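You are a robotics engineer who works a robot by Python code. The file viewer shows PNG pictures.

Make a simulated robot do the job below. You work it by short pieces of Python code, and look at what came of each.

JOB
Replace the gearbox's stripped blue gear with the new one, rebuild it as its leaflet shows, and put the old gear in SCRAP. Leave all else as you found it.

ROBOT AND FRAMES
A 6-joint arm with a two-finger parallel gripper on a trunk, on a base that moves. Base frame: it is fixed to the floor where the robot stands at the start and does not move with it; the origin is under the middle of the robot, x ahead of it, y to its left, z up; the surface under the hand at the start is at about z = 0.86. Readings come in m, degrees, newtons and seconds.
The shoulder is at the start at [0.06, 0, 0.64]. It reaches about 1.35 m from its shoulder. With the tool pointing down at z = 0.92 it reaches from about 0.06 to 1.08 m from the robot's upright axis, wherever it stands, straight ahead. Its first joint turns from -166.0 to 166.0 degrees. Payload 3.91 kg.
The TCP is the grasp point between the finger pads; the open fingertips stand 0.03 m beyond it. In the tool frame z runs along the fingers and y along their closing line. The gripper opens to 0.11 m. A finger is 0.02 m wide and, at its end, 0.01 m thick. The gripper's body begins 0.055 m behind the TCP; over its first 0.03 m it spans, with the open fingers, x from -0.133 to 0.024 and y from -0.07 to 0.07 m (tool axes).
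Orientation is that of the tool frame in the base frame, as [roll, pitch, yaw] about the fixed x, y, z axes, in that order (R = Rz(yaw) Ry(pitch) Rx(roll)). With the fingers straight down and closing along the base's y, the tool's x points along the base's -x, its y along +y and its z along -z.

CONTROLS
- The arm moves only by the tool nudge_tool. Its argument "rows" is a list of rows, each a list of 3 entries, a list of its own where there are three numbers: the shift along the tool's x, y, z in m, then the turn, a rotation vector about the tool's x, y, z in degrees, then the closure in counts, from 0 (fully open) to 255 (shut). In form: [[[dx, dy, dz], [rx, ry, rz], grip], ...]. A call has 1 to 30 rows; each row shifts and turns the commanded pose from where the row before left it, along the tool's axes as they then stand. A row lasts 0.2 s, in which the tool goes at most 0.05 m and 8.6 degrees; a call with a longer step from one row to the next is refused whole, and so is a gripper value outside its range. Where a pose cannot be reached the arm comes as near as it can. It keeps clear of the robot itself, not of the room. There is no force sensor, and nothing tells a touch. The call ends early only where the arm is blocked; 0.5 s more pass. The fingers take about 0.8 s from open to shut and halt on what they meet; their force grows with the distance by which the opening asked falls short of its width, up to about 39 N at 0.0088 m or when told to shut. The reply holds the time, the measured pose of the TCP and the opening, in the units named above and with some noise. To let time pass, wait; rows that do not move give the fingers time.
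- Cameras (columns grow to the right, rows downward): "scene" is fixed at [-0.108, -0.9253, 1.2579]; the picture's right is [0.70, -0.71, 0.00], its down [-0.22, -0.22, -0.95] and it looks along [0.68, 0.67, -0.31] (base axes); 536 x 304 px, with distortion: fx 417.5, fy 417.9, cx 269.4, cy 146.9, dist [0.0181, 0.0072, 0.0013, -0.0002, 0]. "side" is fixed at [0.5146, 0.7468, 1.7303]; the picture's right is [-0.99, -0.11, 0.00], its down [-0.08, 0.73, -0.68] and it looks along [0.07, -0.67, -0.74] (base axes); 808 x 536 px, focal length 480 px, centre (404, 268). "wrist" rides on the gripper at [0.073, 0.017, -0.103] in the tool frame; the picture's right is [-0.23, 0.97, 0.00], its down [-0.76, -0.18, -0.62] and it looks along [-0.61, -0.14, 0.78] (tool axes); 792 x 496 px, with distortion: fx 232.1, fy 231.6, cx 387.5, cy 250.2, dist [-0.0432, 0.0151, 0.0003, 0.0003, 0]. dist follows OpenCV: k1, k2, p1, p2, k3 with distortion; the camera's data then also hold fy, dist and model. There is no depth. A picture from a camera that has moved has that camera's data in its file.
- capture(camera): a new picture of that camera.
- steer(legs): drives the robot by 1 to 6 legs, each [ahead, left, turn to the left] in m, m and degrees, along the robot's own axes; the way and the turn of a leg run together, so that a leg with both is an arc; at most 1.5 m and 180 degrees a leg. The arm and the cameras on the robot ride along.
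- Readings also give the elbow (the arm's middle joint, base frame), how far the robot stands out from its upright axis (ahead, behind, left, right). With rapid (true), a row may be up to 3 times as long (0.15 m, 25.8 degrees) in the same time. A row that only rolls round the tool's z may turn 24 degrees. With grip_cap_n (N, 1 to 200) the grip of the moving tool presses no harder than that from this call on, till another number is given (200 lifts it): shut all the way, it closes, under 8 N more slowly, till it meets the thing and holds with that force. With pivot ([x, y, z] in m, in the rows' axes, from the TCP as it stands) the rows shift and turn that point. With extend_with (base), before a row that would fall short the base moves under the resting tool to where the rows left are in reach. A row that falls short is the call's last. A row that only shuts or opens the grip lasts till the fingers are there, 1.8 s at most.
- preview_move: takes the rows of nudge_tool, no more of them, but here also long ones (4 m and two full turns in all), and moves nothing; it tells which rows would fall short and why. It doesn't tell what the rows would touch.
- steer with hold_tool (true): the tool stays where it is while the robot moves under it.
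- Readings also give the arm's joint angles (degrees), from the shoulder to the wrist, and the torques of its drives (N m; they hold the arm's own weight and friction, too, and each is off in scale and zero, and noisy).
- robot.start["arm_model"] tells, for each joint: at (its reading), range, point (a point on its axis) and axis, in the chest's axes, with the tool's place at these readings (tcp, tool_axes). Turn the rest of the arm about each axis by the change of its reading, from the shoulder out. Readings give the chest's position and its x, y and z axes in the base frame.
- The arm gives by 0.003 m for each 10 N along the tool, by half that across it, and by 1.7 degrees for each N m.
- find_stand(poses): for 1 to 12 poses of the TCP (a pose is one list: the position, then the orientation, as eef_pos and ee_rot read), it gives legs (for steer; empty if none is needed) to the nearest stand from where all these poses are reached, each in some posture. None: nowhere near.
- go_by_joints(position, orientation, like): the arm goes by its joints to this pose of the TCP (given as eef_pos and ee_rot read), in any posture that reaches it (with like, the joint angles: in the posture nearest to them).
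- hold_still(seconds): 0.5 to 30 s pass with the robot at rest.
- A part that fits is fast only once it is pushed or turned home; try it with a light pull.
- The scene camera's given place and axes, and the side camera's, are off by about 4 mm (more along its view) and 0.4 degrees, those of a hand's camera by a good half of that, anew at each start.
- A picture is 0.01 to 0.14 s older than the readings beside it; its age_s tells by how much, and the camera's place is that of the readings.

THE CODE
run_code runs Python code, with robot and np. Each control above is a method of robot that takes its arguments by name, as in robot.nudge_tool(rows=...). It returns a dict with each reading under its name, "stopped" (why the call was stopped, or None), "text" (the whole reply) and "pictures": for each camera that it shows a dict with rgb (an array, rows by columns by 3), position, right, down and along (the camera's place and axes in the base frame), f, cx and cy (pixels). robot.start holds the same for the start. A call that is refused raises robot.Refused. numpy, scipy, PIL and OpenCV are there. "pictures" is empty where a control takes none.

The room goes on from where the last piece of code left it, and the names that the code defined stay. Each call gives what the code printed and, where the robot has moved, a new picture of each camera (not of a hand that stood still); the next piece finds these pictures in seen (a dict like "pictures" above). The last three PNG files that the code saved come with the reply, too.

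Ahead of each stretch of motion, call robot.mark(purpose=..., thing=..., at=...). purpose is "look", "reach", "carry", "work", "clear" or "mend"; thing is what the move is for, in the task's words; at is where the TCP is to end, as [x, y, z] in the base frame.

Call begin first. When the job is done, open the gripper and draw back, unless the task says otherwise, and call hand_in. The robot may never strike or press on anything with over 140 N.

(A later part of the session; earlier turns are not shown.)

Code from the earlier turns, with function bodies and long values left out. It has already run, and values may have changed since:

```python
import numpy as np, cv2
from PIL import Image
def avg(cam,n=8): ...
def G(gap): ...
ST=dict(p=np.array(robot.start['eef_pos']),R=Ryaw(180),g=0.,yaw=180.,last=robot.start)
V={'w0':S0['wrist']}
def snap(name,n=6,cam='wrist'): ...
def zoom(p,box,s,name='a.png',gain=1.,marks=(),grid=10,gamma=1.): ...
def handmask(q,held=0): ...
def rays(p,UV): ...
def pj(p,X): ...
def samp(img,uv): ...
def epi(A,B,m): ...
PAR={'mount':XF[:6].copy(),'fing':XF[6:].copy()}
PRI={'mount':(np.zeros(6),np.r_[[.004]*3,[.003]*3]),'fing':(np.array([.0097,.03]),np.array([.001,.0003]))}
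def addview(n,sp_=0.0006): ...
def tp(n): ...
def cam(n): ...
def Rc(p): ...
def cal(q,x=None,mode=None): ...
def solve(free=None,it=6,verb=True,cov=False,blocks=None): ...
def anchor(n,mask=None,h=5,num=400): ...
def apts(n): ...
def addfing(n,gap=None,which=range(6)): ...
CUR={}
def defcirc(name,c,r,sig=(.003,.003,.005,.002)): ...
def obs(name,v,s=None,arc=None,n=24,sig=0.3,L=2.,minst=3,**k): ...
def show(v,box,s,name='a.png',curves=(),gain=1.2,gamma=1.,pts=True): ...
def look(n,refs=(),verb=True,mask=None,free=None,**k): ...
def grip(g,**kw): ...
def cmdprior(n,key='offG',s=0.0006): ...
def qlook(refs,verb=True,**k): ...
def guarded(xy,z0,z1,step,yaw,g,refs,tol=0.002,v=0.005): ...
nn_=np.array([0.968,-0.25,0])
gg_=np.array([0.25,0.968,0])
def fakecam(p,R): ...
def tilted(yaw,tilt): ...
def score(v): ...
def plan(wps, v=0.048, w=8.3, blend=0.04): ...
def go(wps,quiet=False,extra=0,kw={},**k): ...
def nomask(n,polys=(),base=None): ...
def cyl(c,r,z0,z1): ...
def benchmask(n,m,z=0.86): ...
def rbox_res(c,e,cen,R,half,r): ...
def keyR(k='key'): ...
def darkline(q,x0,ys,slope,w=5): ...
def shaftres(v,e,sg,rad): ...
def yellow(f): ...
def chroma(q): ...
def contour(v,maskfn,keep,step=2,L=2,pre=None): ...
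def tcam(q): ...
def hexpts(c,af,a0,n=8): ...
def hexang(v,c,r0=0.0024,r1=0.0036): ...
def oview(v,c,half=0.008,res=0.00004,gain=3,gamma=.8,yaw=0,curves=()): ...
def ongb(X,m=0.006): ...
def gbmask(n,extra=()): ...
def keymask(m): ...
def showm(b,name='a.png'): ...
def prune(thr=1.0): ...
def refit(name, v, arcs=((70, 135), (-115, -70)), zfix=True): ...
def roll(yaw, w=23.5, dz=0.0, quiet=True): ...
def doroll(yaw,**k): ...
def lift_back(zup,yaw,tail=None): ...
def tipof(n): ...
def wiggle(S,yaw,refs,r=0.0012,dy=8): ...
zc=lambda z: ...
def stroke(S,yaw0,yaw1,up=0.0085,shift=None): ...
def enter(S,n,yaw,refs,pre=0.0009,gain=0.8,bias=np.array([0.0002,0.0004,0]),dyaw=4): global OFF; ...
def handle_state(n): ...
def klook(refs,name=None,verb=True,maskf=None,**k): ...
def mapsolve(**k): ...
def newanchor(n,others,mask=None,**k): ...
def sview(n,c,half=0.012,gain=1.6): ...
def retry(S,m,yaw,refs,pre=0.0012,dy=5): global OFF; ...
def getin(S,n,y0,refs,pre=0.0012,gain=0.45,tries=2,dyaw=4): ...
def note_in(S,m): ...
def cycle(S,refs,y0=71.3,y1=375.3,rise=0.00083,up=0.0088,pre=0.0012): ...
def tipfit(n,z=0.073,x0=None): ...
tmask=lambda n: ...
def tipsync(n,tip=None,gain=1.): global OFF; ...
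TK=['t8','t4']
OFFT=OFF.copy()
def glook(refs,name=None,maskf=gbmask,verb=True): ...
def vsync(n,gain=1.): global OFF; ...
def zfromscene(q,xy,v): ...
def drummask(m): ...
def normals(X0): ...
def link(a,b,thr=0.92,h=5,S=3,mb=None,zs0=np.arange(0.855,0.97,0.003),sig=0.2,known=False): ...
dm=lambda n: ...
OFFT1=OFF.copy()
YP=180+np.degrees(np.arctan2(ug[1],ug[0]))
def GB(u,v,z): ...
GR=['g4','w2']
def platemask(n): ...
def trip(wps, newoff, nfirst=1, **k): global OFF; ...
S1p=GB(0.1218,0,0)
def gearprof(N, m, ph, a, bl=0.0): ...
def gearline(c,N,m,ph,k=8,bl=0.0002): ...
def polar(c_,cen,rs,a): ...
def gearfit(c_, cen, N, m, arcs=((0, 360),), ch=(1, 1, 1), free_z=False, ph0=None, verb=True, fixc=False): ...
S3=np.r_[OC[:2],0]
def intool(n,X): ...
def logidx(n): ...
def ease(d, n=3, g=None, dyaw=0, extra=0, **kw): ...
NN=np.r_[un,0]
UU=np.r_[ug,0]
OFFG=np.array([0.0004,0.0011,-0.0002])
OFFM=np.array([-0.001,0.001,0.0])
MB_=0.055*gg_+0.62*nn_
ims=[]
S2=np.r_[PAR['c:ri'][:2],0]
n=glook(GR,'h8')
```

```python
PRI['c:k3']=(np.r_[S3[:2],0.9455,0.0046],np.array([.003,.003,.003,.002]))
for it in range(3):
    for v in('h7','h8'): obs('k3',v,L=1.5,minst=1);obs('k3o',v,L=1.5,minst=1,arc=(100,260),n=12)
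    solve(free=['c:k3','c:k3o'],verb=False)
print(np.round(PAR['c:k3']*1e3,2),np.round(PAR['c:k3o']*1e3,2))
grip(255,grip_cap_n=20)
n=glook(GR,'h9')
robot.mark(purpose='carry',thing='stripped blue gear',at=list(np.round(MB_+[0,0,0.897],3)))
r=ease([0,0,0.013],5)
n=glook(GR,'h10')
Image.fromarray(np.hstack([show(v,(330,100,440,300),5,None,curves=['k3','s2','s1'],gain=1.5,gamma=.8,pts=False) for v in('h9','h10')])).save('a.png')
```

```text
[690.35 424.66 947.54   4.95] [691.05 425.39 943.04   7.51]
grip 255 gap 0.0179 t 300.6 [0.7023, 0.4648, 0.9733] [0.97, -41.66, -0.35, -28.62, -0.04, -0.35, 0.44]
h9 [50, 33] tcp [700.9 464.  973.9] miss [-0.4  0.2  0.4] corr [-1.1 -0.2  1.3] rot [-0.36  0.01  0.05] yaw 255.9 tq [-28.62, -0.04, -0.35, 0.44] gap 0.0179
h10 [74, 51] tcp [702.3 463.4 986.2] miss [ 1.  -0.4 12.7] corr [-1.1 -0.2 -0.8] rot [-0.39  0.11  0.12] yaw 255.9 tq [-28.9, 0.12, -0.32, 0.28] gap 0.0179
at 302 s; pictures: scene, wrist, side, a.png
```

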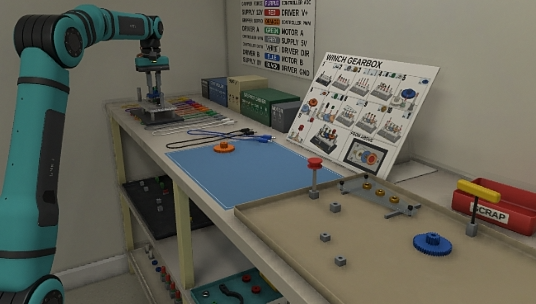

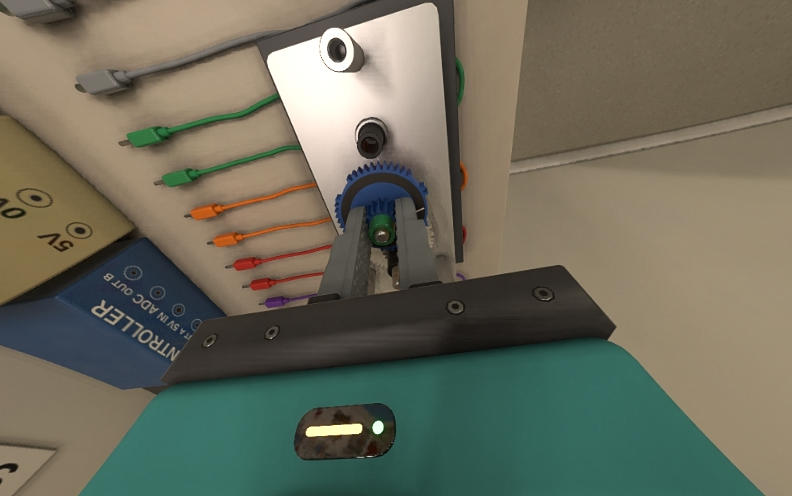

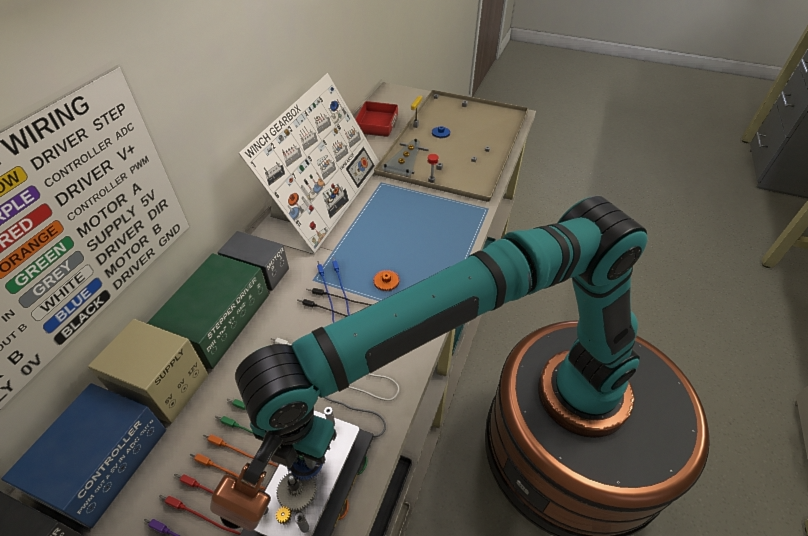

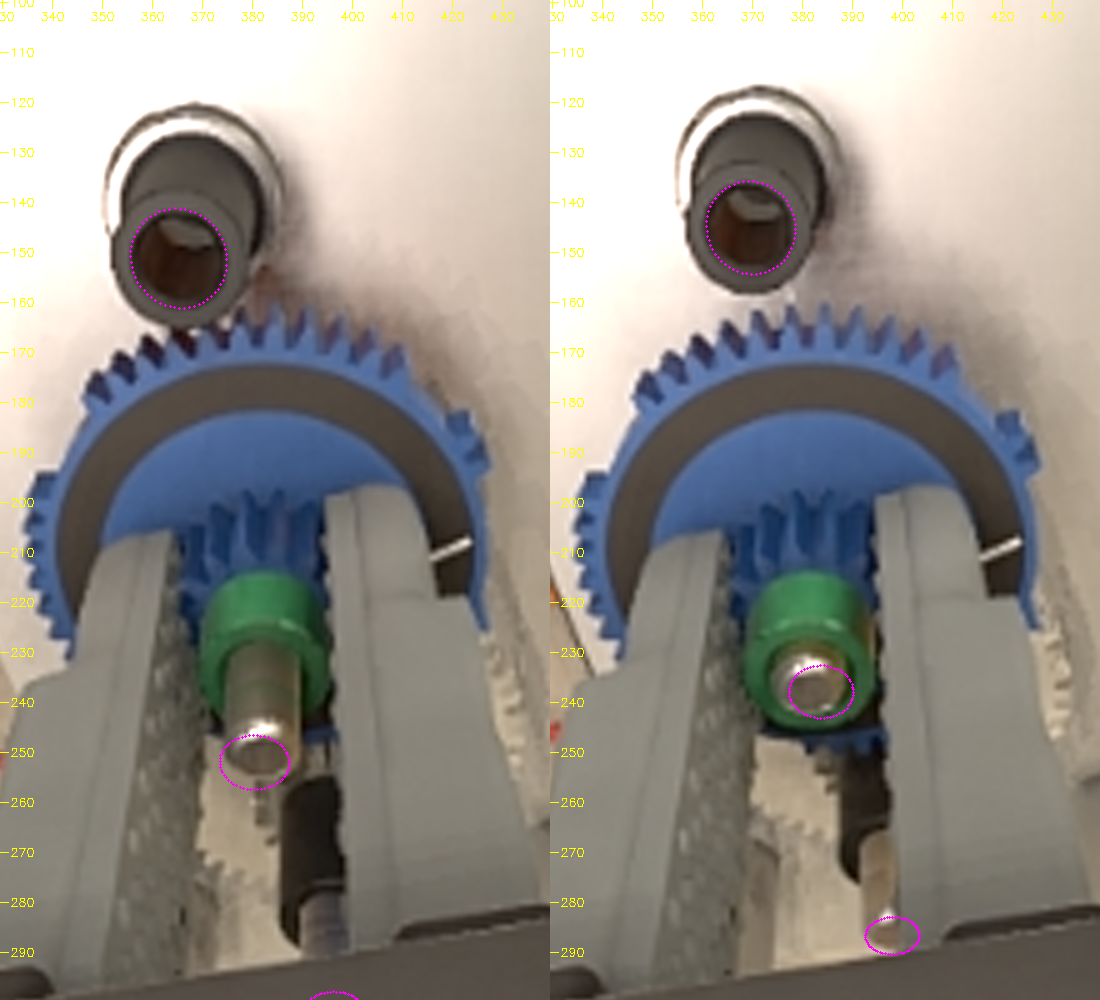

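```python
ST['want']=tp('h10')[0];OFF=ST['p']-ST['want']
w0_=ST['want']-0.0006*NN
go([(w0_+[0,0,0.008],None,None,0.006),(w0_+[0,0,0.052],None,None,0.009)],blend=0.003)
n=glook(GR,'h11')
show(n,(300,60,480,300),4,'a.png',curves=['k3','s2','s1'],gain=1.5,gamma=.8,pts=False)
zoom(avg('side',8),(240,395,380,536),7,'b.png',gain=1.2);zoom(avg('scene',12),(125,55,195,135),12,'c.png',gain=1.6);
```

```text
n 8 t 303.8 pos [ 702.8  463.9 1038.5] miss [1.  0.3 0.3] rot [-0.39  0.08  0.09] gap 0.0179 j7 -40.2 tq [1.0, -41.08, 0.04, -28.38, -0.12, -0.24, 0.31]
h11 [107, 78] tcp [ 701.7  463.5 1037.8] miss [-0.  -0.1 -0.3] corr [-1.1 -0.4 -0.7] rot [-0.36  0.13  0.17] yaw 255.9 tq [-28.38, -0.12, -0.24, 0.31] gap 0.0179
at 304 s; pictures: scene, wrist, side, a.png, b.png, c.png
```

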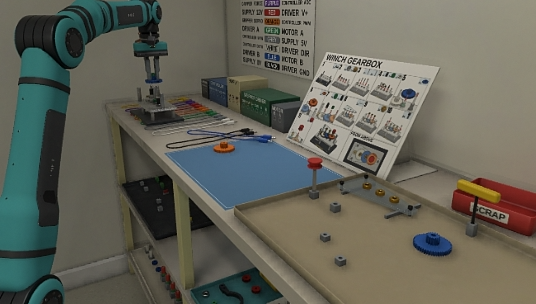

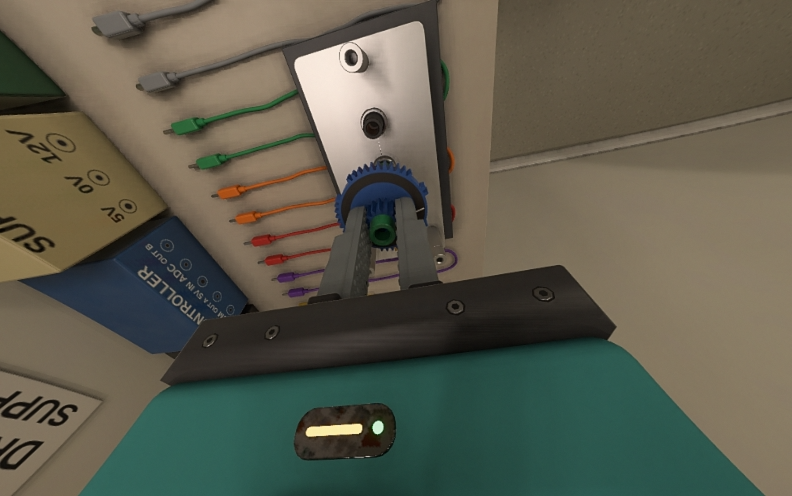

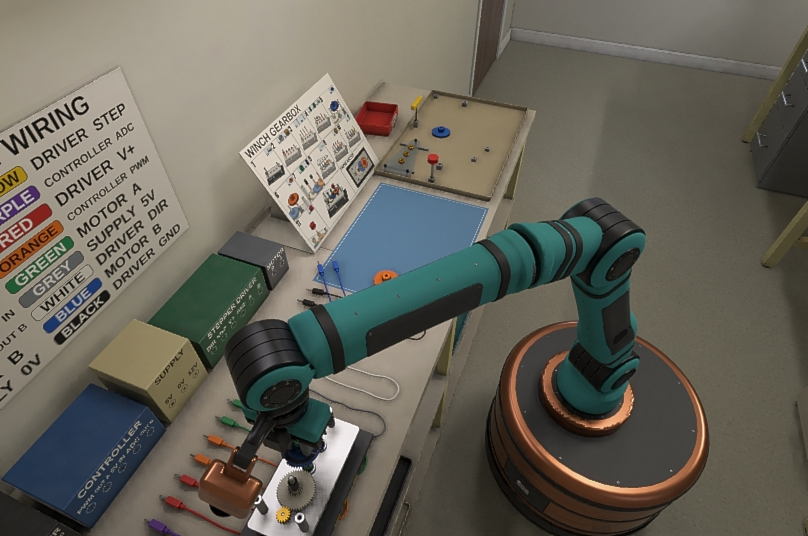

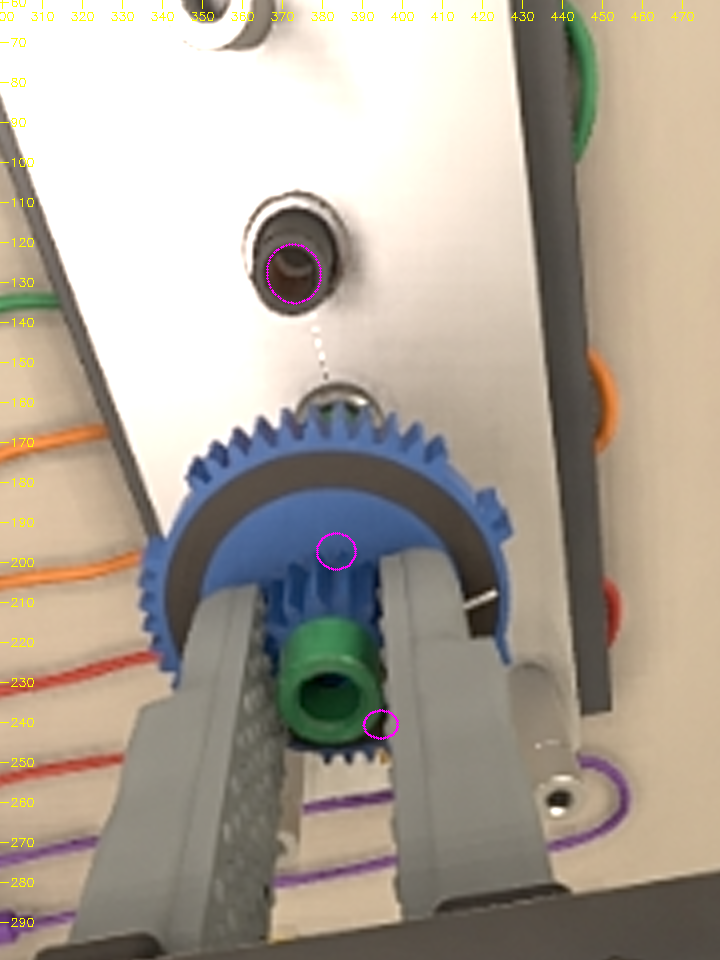

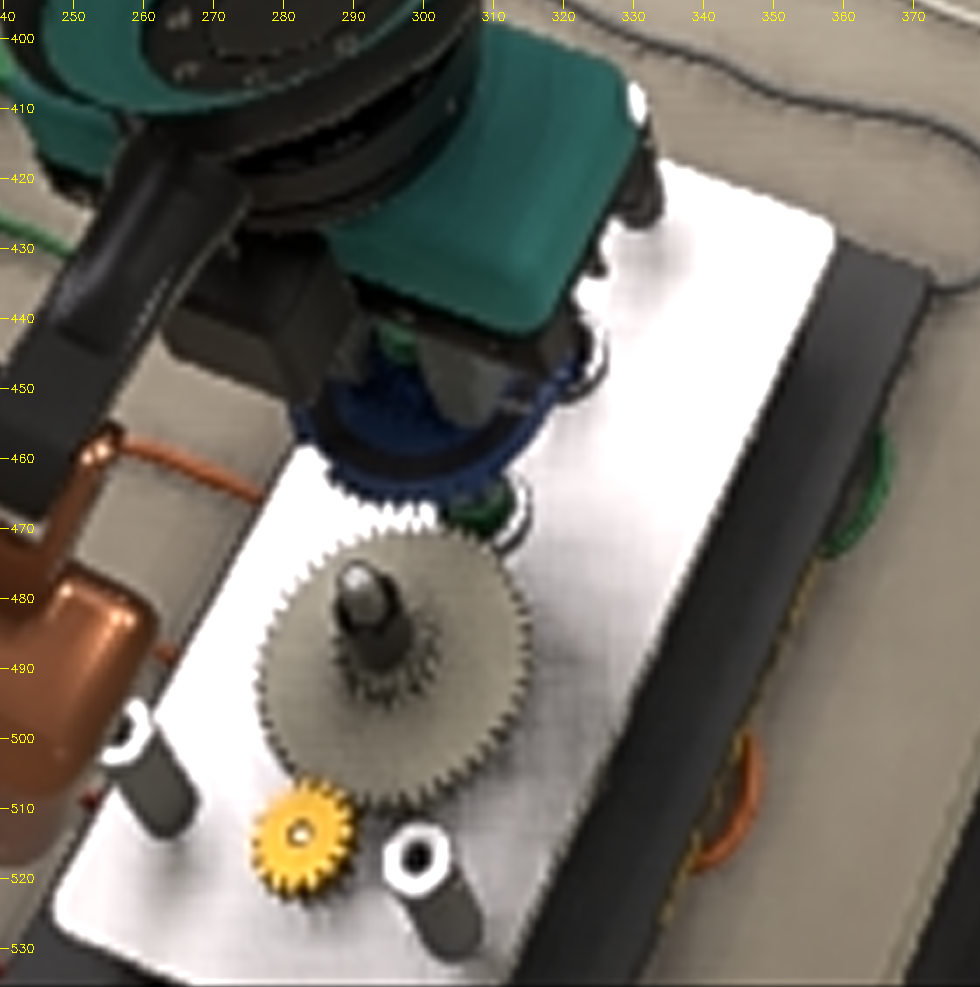

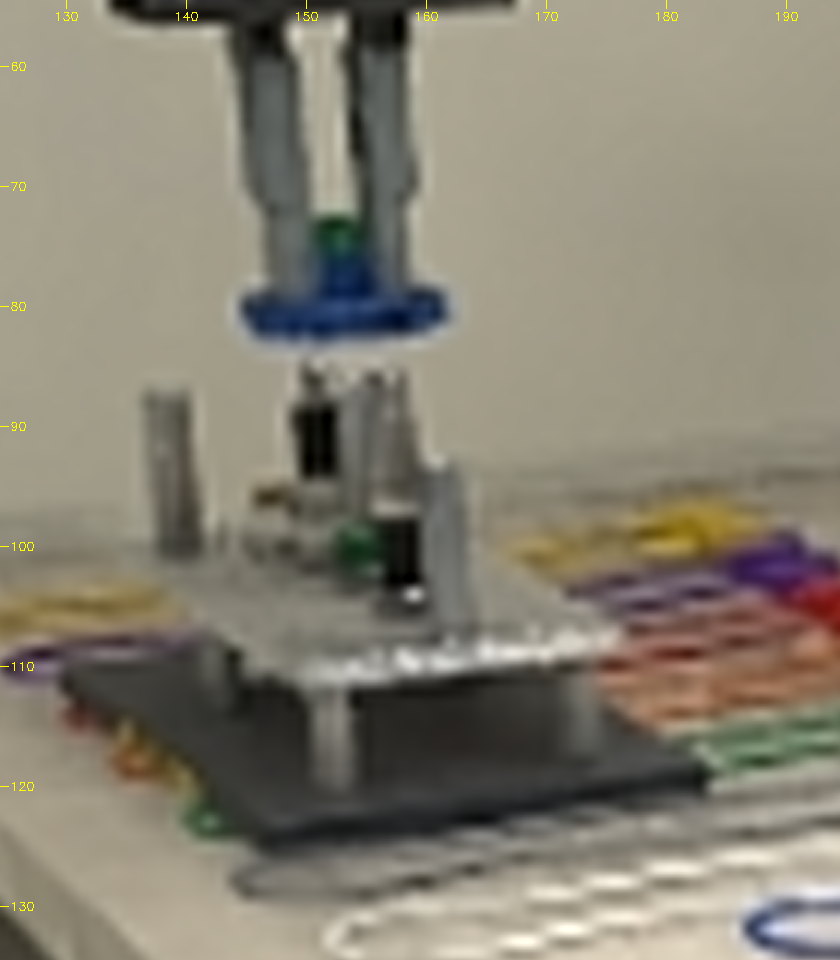

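```python
robot.mark(purpose='carry',thing='stripped blue gear',at=list(np.round(MB_+[0,0,0.898],3)))
trip([(ST['want']+[0,0,0.012]-0.03*gg_,YP,None,0.02),(0.36*gg_+0.66*nn_+[0,0,1.035],YP),(MB_+[0,0,0.975],YP),(MB_+[0,0,0.904],YP,None,0.02)],OFFM,blend=0.07,v=0.04)
snap('m4');addview('m4');print(np.round(tp('m4')[0],4))
zoom(V['m4'],(280,110,500,320),4,'a.png',grid=20,gain=1.3);
```

```text
t 309.0 pos [0.6128, -0.1018, 0.9042] want [ 0.6139 -0.1018  0.904 ] gap 0.0179 stopped None tq [0.51, -19.8, -0.01, -28.02, 0.1, -0.37, 0.28]
[ 0.6132 -0.102   0.9038]
at 309 s; pictures: scene, wrist, side, a.png
```

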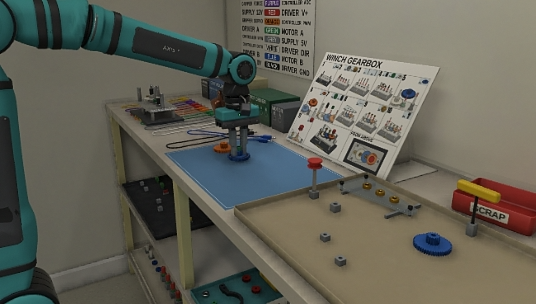

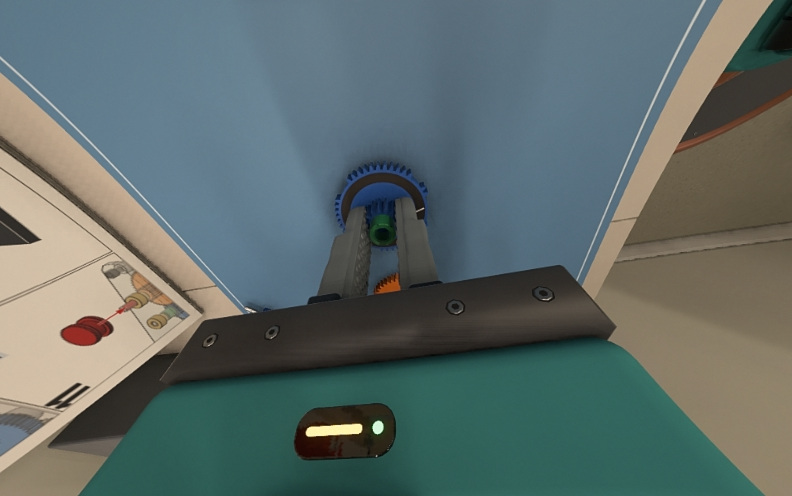

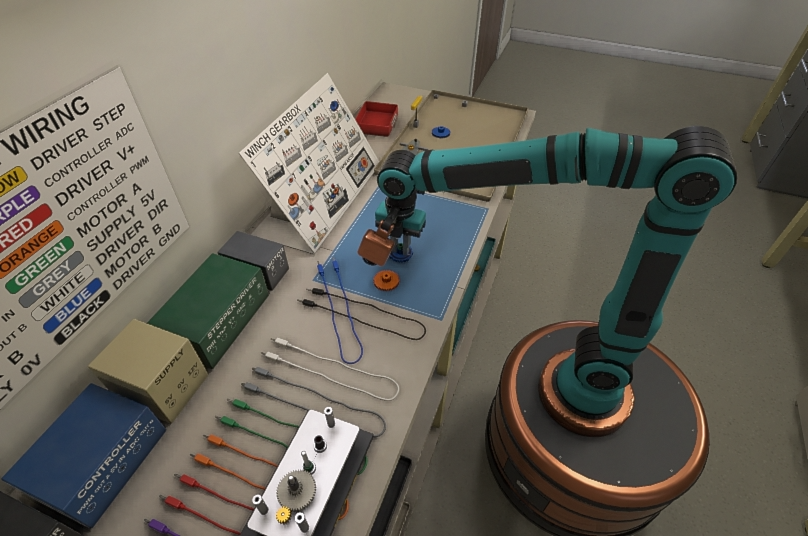

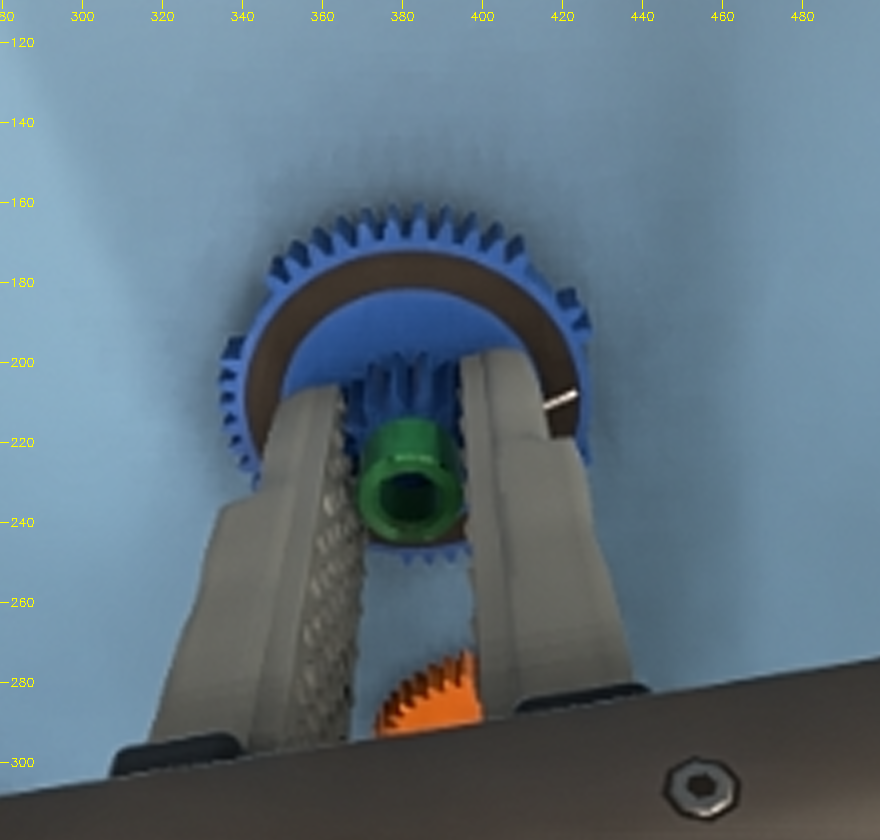

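```python
r=ease([0,0,-0.0072],4);print(r['eef_pos'],r['joint torques'])
snap('m5');addview('m5')
if r['joint torques'][3]>-27.6:
    robot.mark(purpose='clear',thing='stripped blue gear',at=list(np.round(MB_+[0,0,0.96],3)))
    grip(G(0.04));snap('m6');addview('m6')
    Image.fromarray(np.hstack([zoom(V[n],(320,150,440,280),5,None,grid=20,gain=1.3) for n in('m5','m6')])).save('a.png')
S2s=avg('side',16);zoom(S2s,(260,410,350,536),8,'b.png',gain=1.2);
```

```text
[0.6131, -0.1014, 0.8999] [0.6, -17.24, -0.24, -25.1, 0.39, -0.4, 0.17]
grip 162.0 gap 0.0397 t 310.6 [0.615, -0.1012, 0.8986] [1.96, -18.4, -0.41, -26.07, 0.22, -0.16, 0.31]
at 311 s; pictures: scene, wrist, side, a.png, b.png
```

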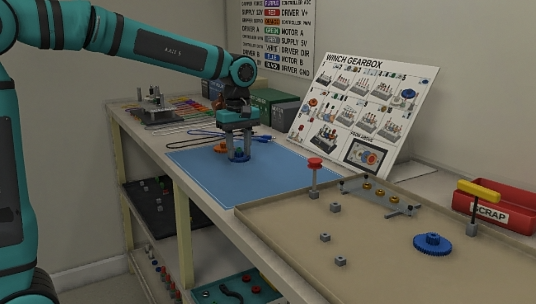

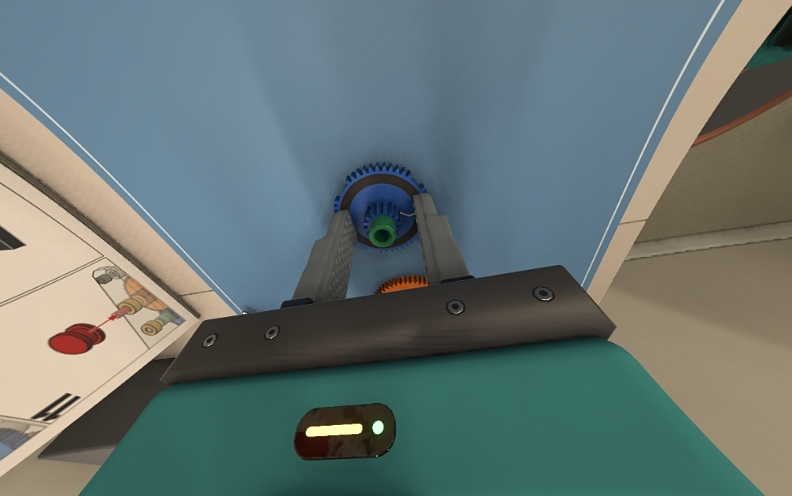

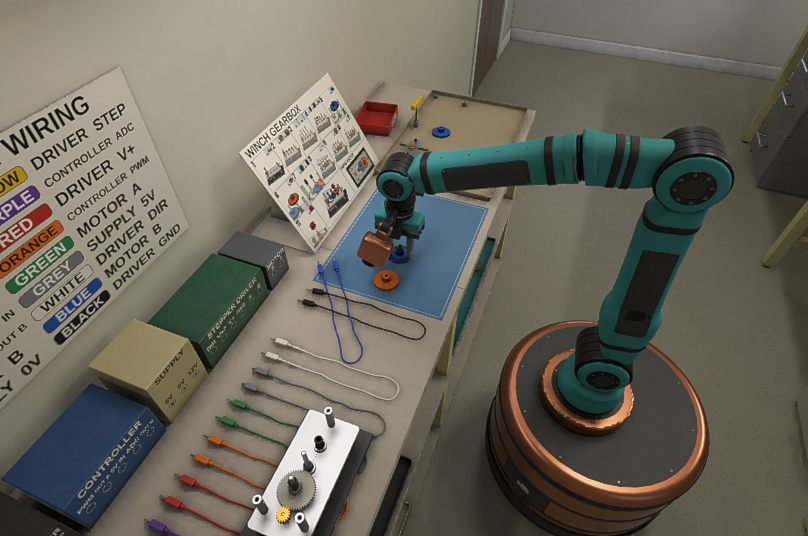

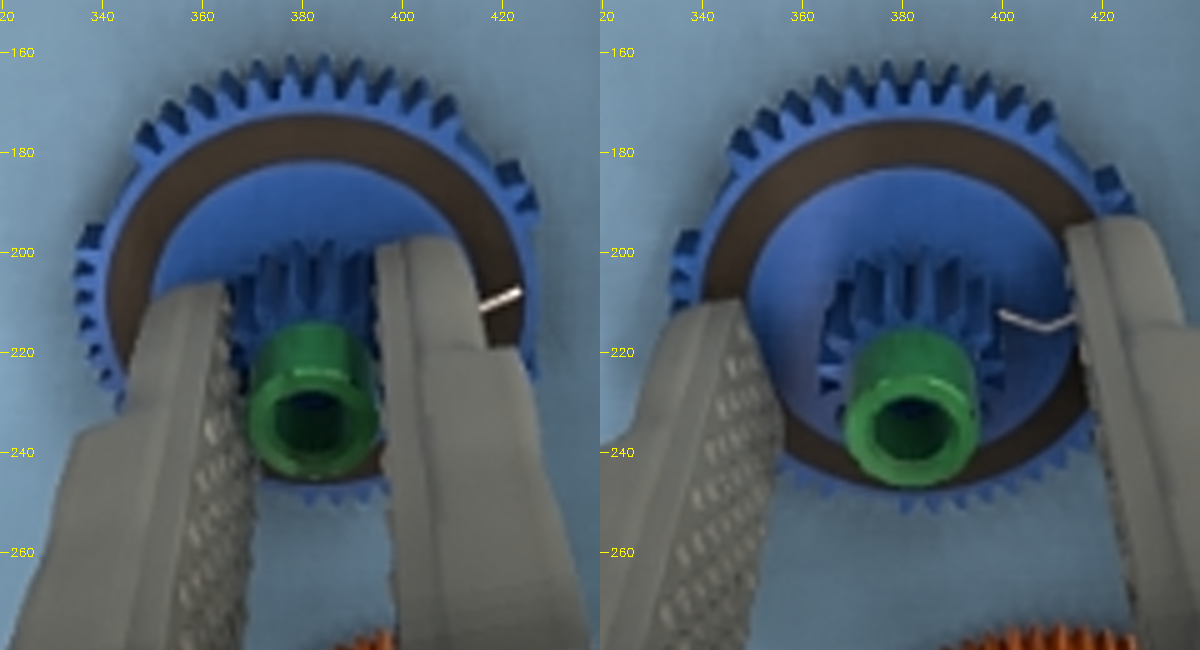

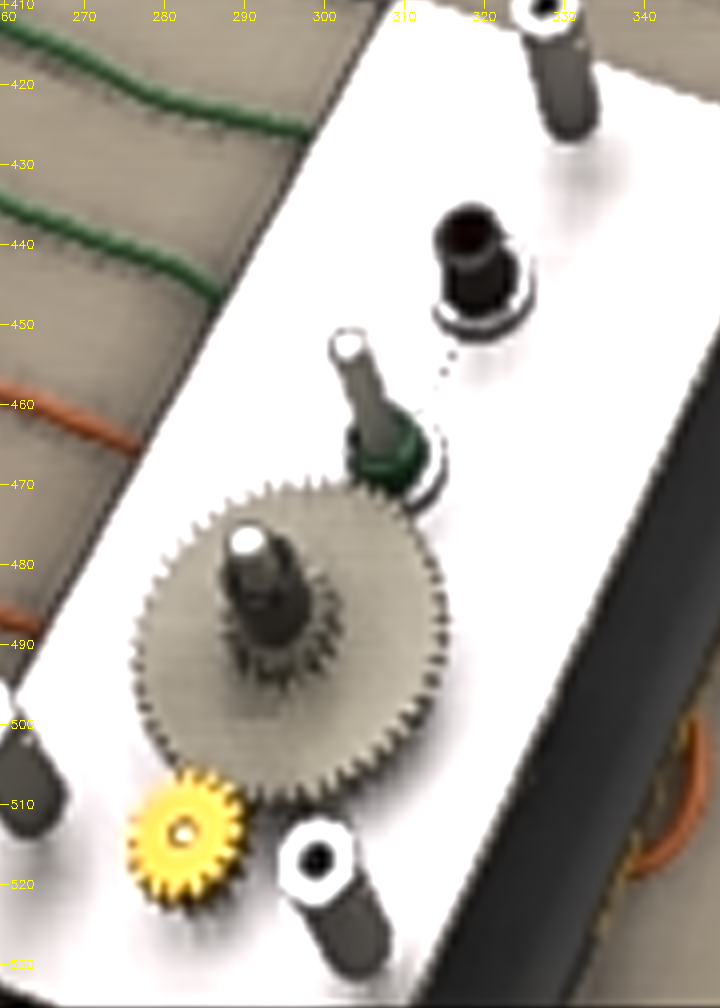

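```python
NG=np.array([0.5434,-0.6794,0])
robot.mark(purpose='reach',thing='new blue gear',at=[0.5434,-0.6794,0.902])
OFFN=(OFFT+OFFT1)/2
trip([(ST['want']+[0,0,0.06],YP,G(0.04),0.03),(np.array([0.575,-0.30,1.03]),YP),(np.array([0.55,-0.56,1.03]),YP),(NG+[0,0,0.985],YP),(NG+[0,0,0.94],YP,None,0.025)],OFFN,blend=0.05)
n=glook(TK,'n1',maskf=lambda n:handmask(V[n]));V[n].update({k:v for k,v in avg('wrist',16).items() if k in('rgb','f32')})
zoom(V[n],(280,90,500,300),4,'a.png',grid=20,gain=1.3);
```

```text
t 314.7 pos [0.5415, -0.6802, 0.9401] want [ 0.5434 -0.6794  0.94  ] gap 0.0397 stopped None tq [3.12, -44.34, 0.31, -29.25, -0.04, -0.01, 0.19]
n1 [12, 16] tcp [ 541.4 -680.5  939.4] miss [-2.  -1.1 -0.6] corr [-0.7 -0.8  0.4] rot [ 0.12 -0.08  0.1 ] yaw 255.9 tq [-29.25, -0.04, -0.01, 0.19] gap 0.0397
at 315 s; pictures: scene, wrist, side, a.png
```

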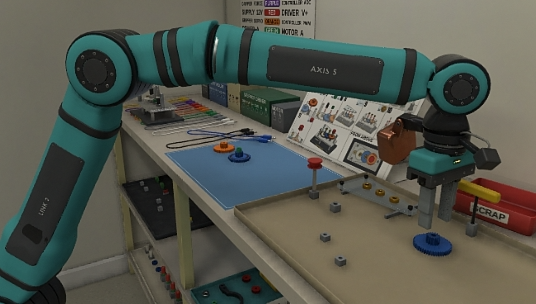

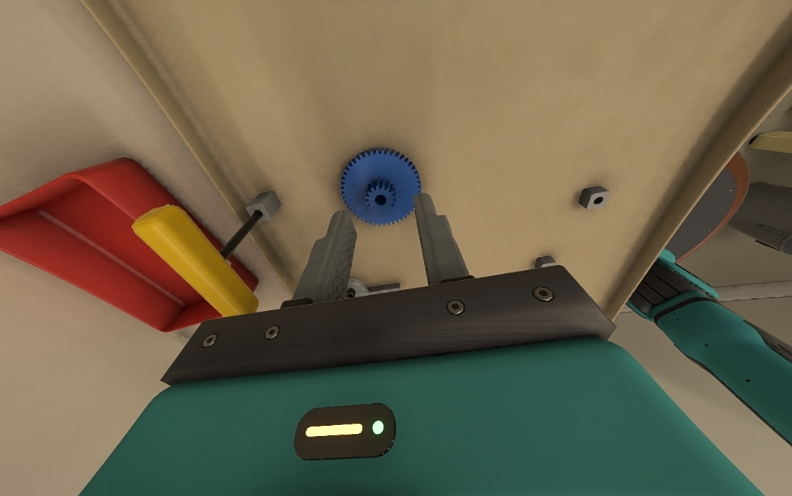

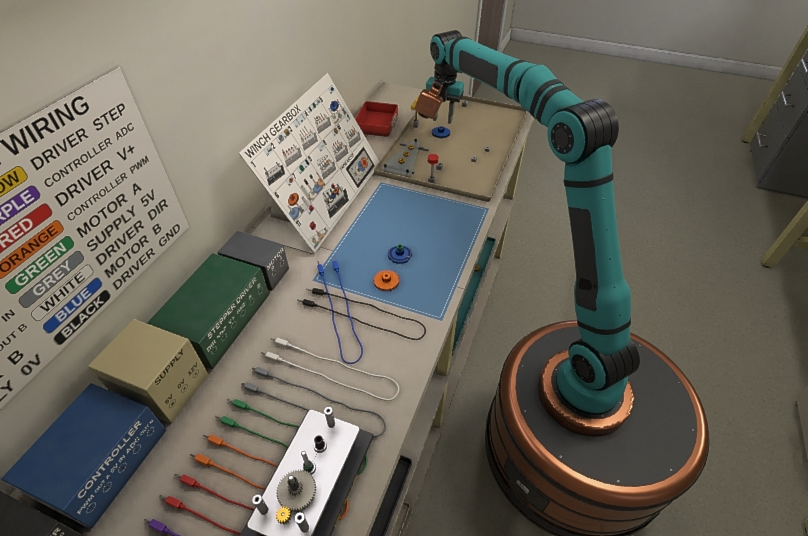

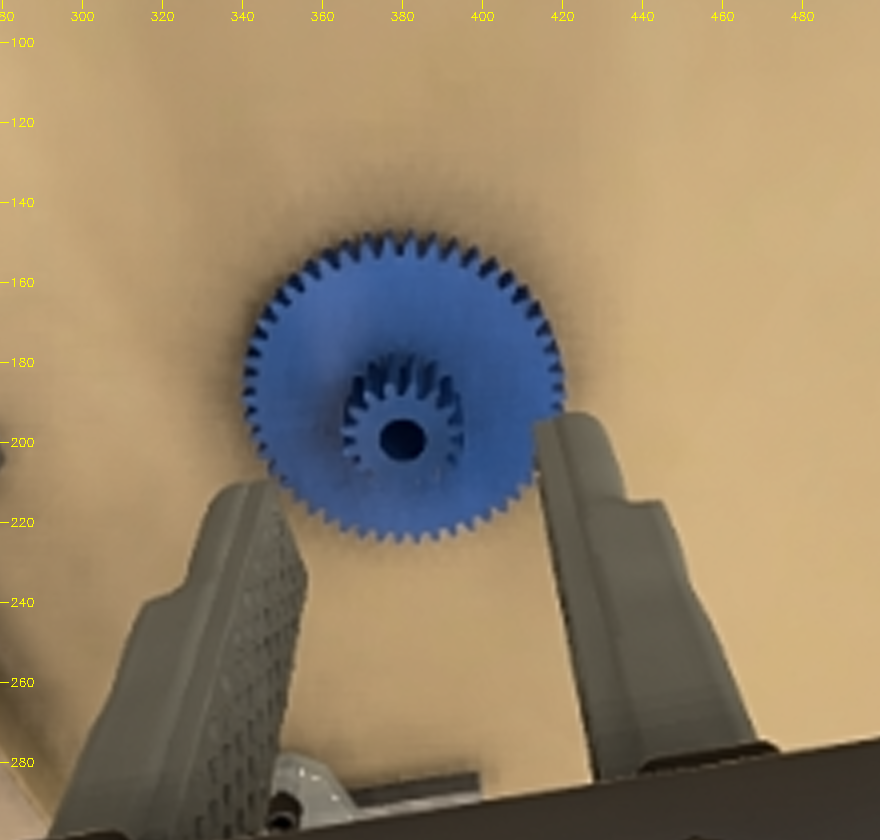

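```python
defcirc('nb',NG+[0,0,0.883],0.00418,sig=(.003,.003,.003,.0001))
for it in range(3):
    for v in('n1','t8','t4'): obs('nb',v,L=2 if it==0 else 1.2)
    solve(free=['c:nb'],verb=False)
NB=PAR['c:nb'][:3].copy();print(np.round(PAR['c:nb']*1e3,2),intool('n1',NB))
x=refit('nb','n1',arcs=((0,170),(180,350)));print(np.round(x*1e3,2))
BLU=(-.3,0,1)
c,ph=gearfit(cam('n1'),x-[0,0,0.014],48,0.00124,ch=(-1,0,1));c2,ph2=gearfit(cam('n1'),x,16,0.00124,ch=(0,0,1),arcs=((150,360),),fixc=True)
a=show('n1',(330,135,430,235),7,None,curves=[gearline(c,48,0.00124,ph),gearline(c2,16,0.00124,ph2),'nb'],gain=1.6,pts=False)
# white pinion
W1=S1p+[0,0,0.9445]
for v in('h7','h8'):
    cw,pw=gearfit(cam(v),W1,16,0.00124,ch=(1,1,0),arcs=((185,325),),fixc=True)
    cd_,pd_=gearfit(cam(v),S1p+[0,0,0.9305],48,0.00124,ch=(1,1,0),arcs=((-40,25),) if v=='h7' else ((-5,40),),fixc=True)
for v in('h7','h8','h9'): gearfit(cam(v),S2+[0,0,0.941],48,0.00124,ch=(0,0,1),arcs=((230,285),),fixc=True);gearfit(cam(v),S2+[0,0,0.941],48,0.00124,ch=(-1,0,1),arcs=((45,105),),fixc=True)
cw,pw=gearfit(cam('h7'),W1,16,0.00124,ch=(1,1,0),arcs=((185,325),),fixc=True)
b=show('h7',(360,195,430,265),10,None,curves=[gearline(cw,16,0.00124,pw)],gain=1.6,pts=False)
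Image.fromarray(np.hstack([a,b])).save('a.png')
```

```text
[ 544.4  -679.41  882.71    4.16] [-1.68 -2.62 56.68]
[ 544.43 -679.39  882.71]
cen [ 544.36 -679.52  868.71] phase 7.31 mad mm 0.05 amp 4.6
cen [ 544.43 -679.39  882.71] phase 6.85 mad mm 0.04 amp 12.2
cen [711.22 502.18 944.5 ] phase 7.56 mad mm 0.12 amp 17.9
cen [711.22 502.18 930.5 ] phase 0.31 mad mm 0.06 amp 23.2
cen [711.22 502.18 944.5 ] phase 5.46 mad mm 0.11 amp 16.0
cen [711.22 502.18 930.5 ] phase 0.12 mad mm 0.19 amp 13.9
cen [701.31 463.84 941.  ] phase 0.8 mad mm 0.12 amp 12.9
cen [701.31 463.84 941.  ] phase 0.34 mad mm 0.24 amp 1.7
cen [701.31 463.84 941.  ] phase 7.19 mad mm 0.06 amp 13.5
cen [701.31 463.84 941.  ] phase 0.31 mad mm 0.48 amp 0.6
cen [701.31 463.84 941.  ] phase 7.4 mad mm 0.01 amp 14.8
cen [701.31 463.84 941.  ] phase 7.2 mad mm 0.46 amp 0.5
cen [711.22 502.18 944.5 ] phase 7.56 mad mm 0.12 amp 17.9
at 315 s; pictures: a.png
```

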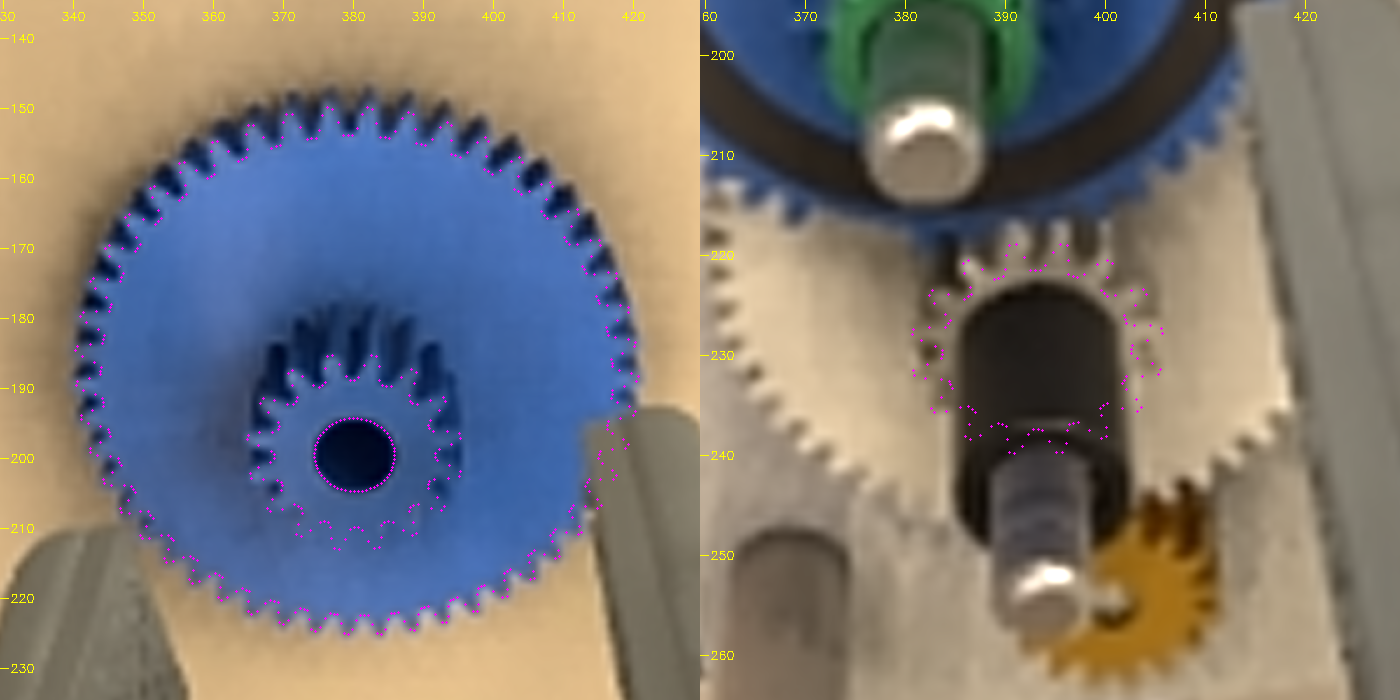

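```python
vsync('n1',0.8)
NB[:2]=x[:2];YN=YP+2.65
go([(NB*[1,1,0]+[0,0,0.912],YN,G(0.032),0.02),(NB*[1,1,0]+[0,0,0.902],YN,None,0.006)],blend=0.004)
n=glook(TK,'n2',maskf=lambda n:handmask(V[n]))
def borefit(n,z,r=0.00418,x0=(0,0),arcs=((0,170),(180,350)),verb=True):
    # a bore's centre in tool axes, at tool depth z
    p,R=tp(n);defcirc('tmp',p+R@[x0[0],x0[1],z],r)
    for i in range(2):
        x=refit('tmp',n,arcs=arcs);PAR['c:tmp'][:3]=x
    t=R.T@(x-p)
    if verb: print(n,'bore in tool',np.round(t*1e3,2),'world',np.round(x*1e3,2))
    return t
p,R=tp(n);t=R.T@(NB-p);print(np.round(t*1e3,2));t=borefit(n,t[2],x0=t[:2])
show(n,(310,140,460,290),6,'a.png',curves=['tmp'],gain=1.6,pts=False);
```

```text
n 4 t 316.6 pos [ 545.  -680.7  902.5] miss [ 0.6 -1.3  0.5] rot [0.15 0.09 0.19] gap 0.0325 j7 -133.3 tq [1.65, -46.02, -0.77, -28.09, 0.15, -0.06, 0.22]
n2 [9, 15] tcp [ 545.3 -680.6  901.8] miss [ 0.9 -1.2 -0.2] corr [ 0.3  0.1 -0.7] rot [0.22 0.1  0.17] yaw 258.5 tq [-28.09, 0.15, -0.06, 0.22] gap 0.0325
[-0.95  1.04 19.09]
n2 bore in tool [-0.97  1.02 19.09] world [ 544.45 -679.38  882.71]
at 317 s; pictures: scene, wrist, side, a.png
```

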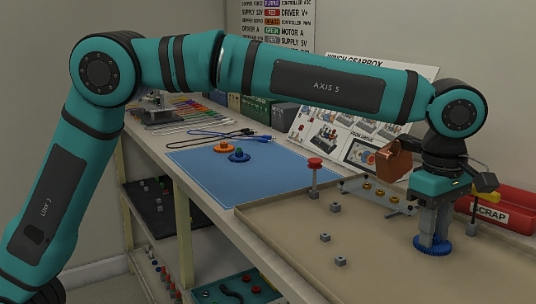

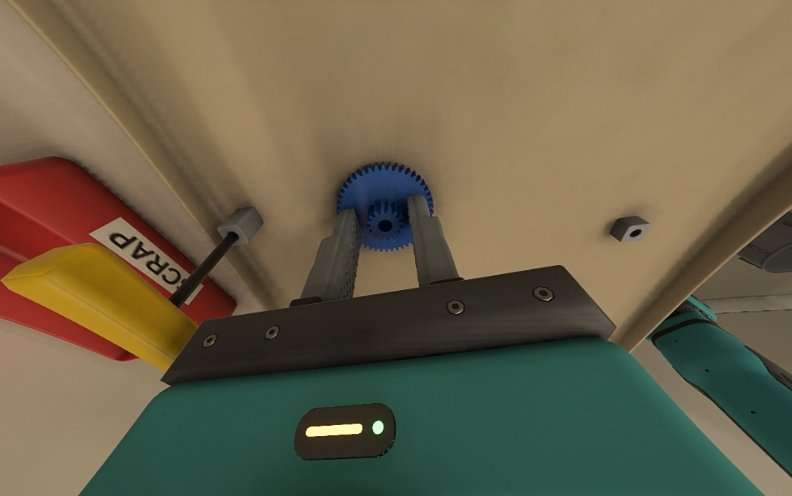

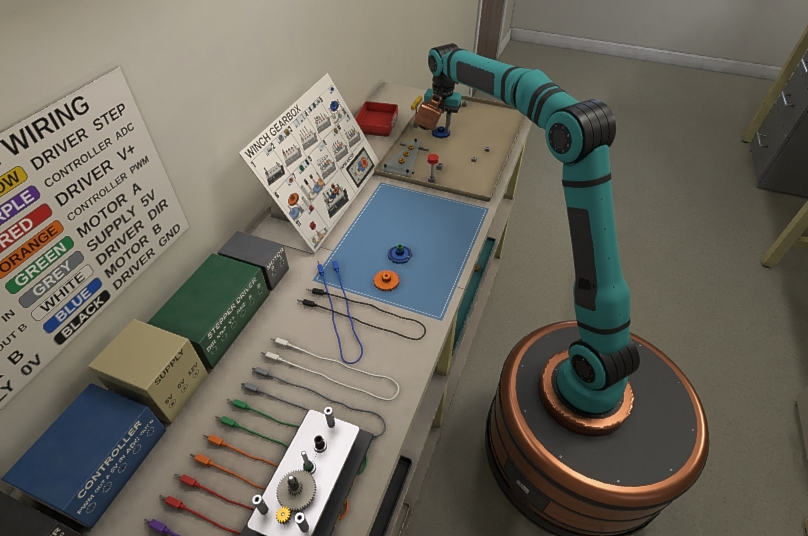

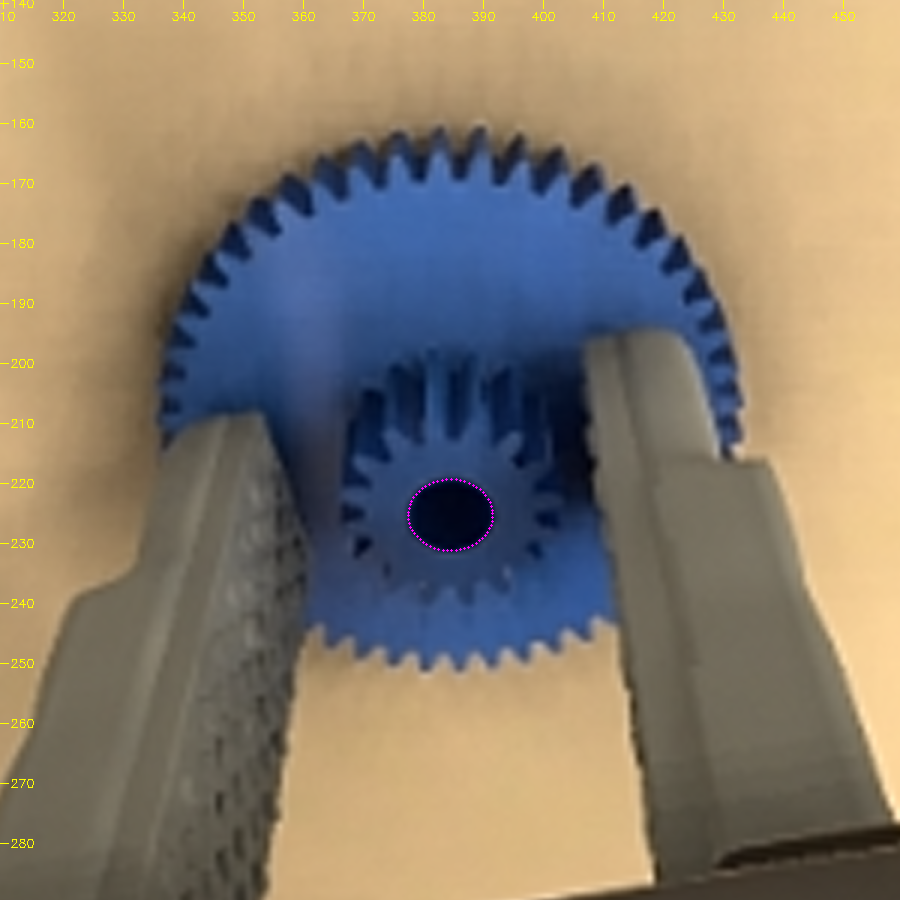

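```python
grip(255,grip_cap_n=30)
n=glook(TK,'n3',maskf=lambda n:handmask(V[n]));tN=borefit(n,0.0191,x0=(-0.001,0))
if 0.015<ST['last']['finger_gap']<0.02:
    robot.mark(purpose='carry',thing='new blue gear',at=list(np.round(S2+[0,0,0.974],4)))
    tgt=S2+0.001*(-UU)
    trip([(ST['want']+[0,0,0.085],YN),(np.array([0.555,-0.52,1.04]),YP),(np.array([0.61,0.0,1.06]),YP),(tgt+[0,0,1.065],YP),(tgt+[0,0,1.04],YP,None,0.015),(tgt+[0,0,1.028],YP,None,0.006)],OFFG,blend=0.05)
    n=glook(GR,'h12');V[n].update({k:v for k,v in avg('wrist',16).items() if k in('rgb','f32')})
    tN=borefit(n,0.0191,x0=(-0.001,0))
    show(n,(300,90,470,290),5,'a.png',curves=['tmp','k3','s2','s1'],gain=1.6,pts=False);
```

```text
grip 255 gap 0.0178 t 317.6 [0.5459, -0.6812, 0.9035] [2.32, -43.7, -0.1, -26.53, -0.07, 0.14, 0.22]
n3 [8, 11] tcp [ 545.2 -680.3  902.6] miss [ 0.8 -0.9  0.6] corr [-0.5 -0.  -0.3] rot [0.17 0.03 0.23] yaw 258.5 tq [-26.53, -0.07, 0.14, 0.22] gap 0.0178
n3 bore in tool [-0.26 -0.16 19.1 ] world [ 545.44 -679.99  883.53]
t 324.6 pos [0.7003, 0.4622, 1.0294] want [0.7011 0.4629 1.028 ] gap 0.0178 stopped None tq [1.31, -40.32, 0.05, -27.85, -0.04, -0.4, 0.2]
h12 [104, 74] tcp [ 699.6  462.1 1028.9] miss [-1.5 -0.8  0.9] corr [-1.4 -0.1 -0.1] rot [-0.03  0.03  0.11] yaw 255.9 tq [-27.85, -0.04, -0.4, 0.2] gap 0.0178
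h12 bore in tool [-0.3  -0.15 19.1 ] world [ 699.81  462.32 1009.8 ]
at 325 s; pictures: scene, wrist, side, a.png
```

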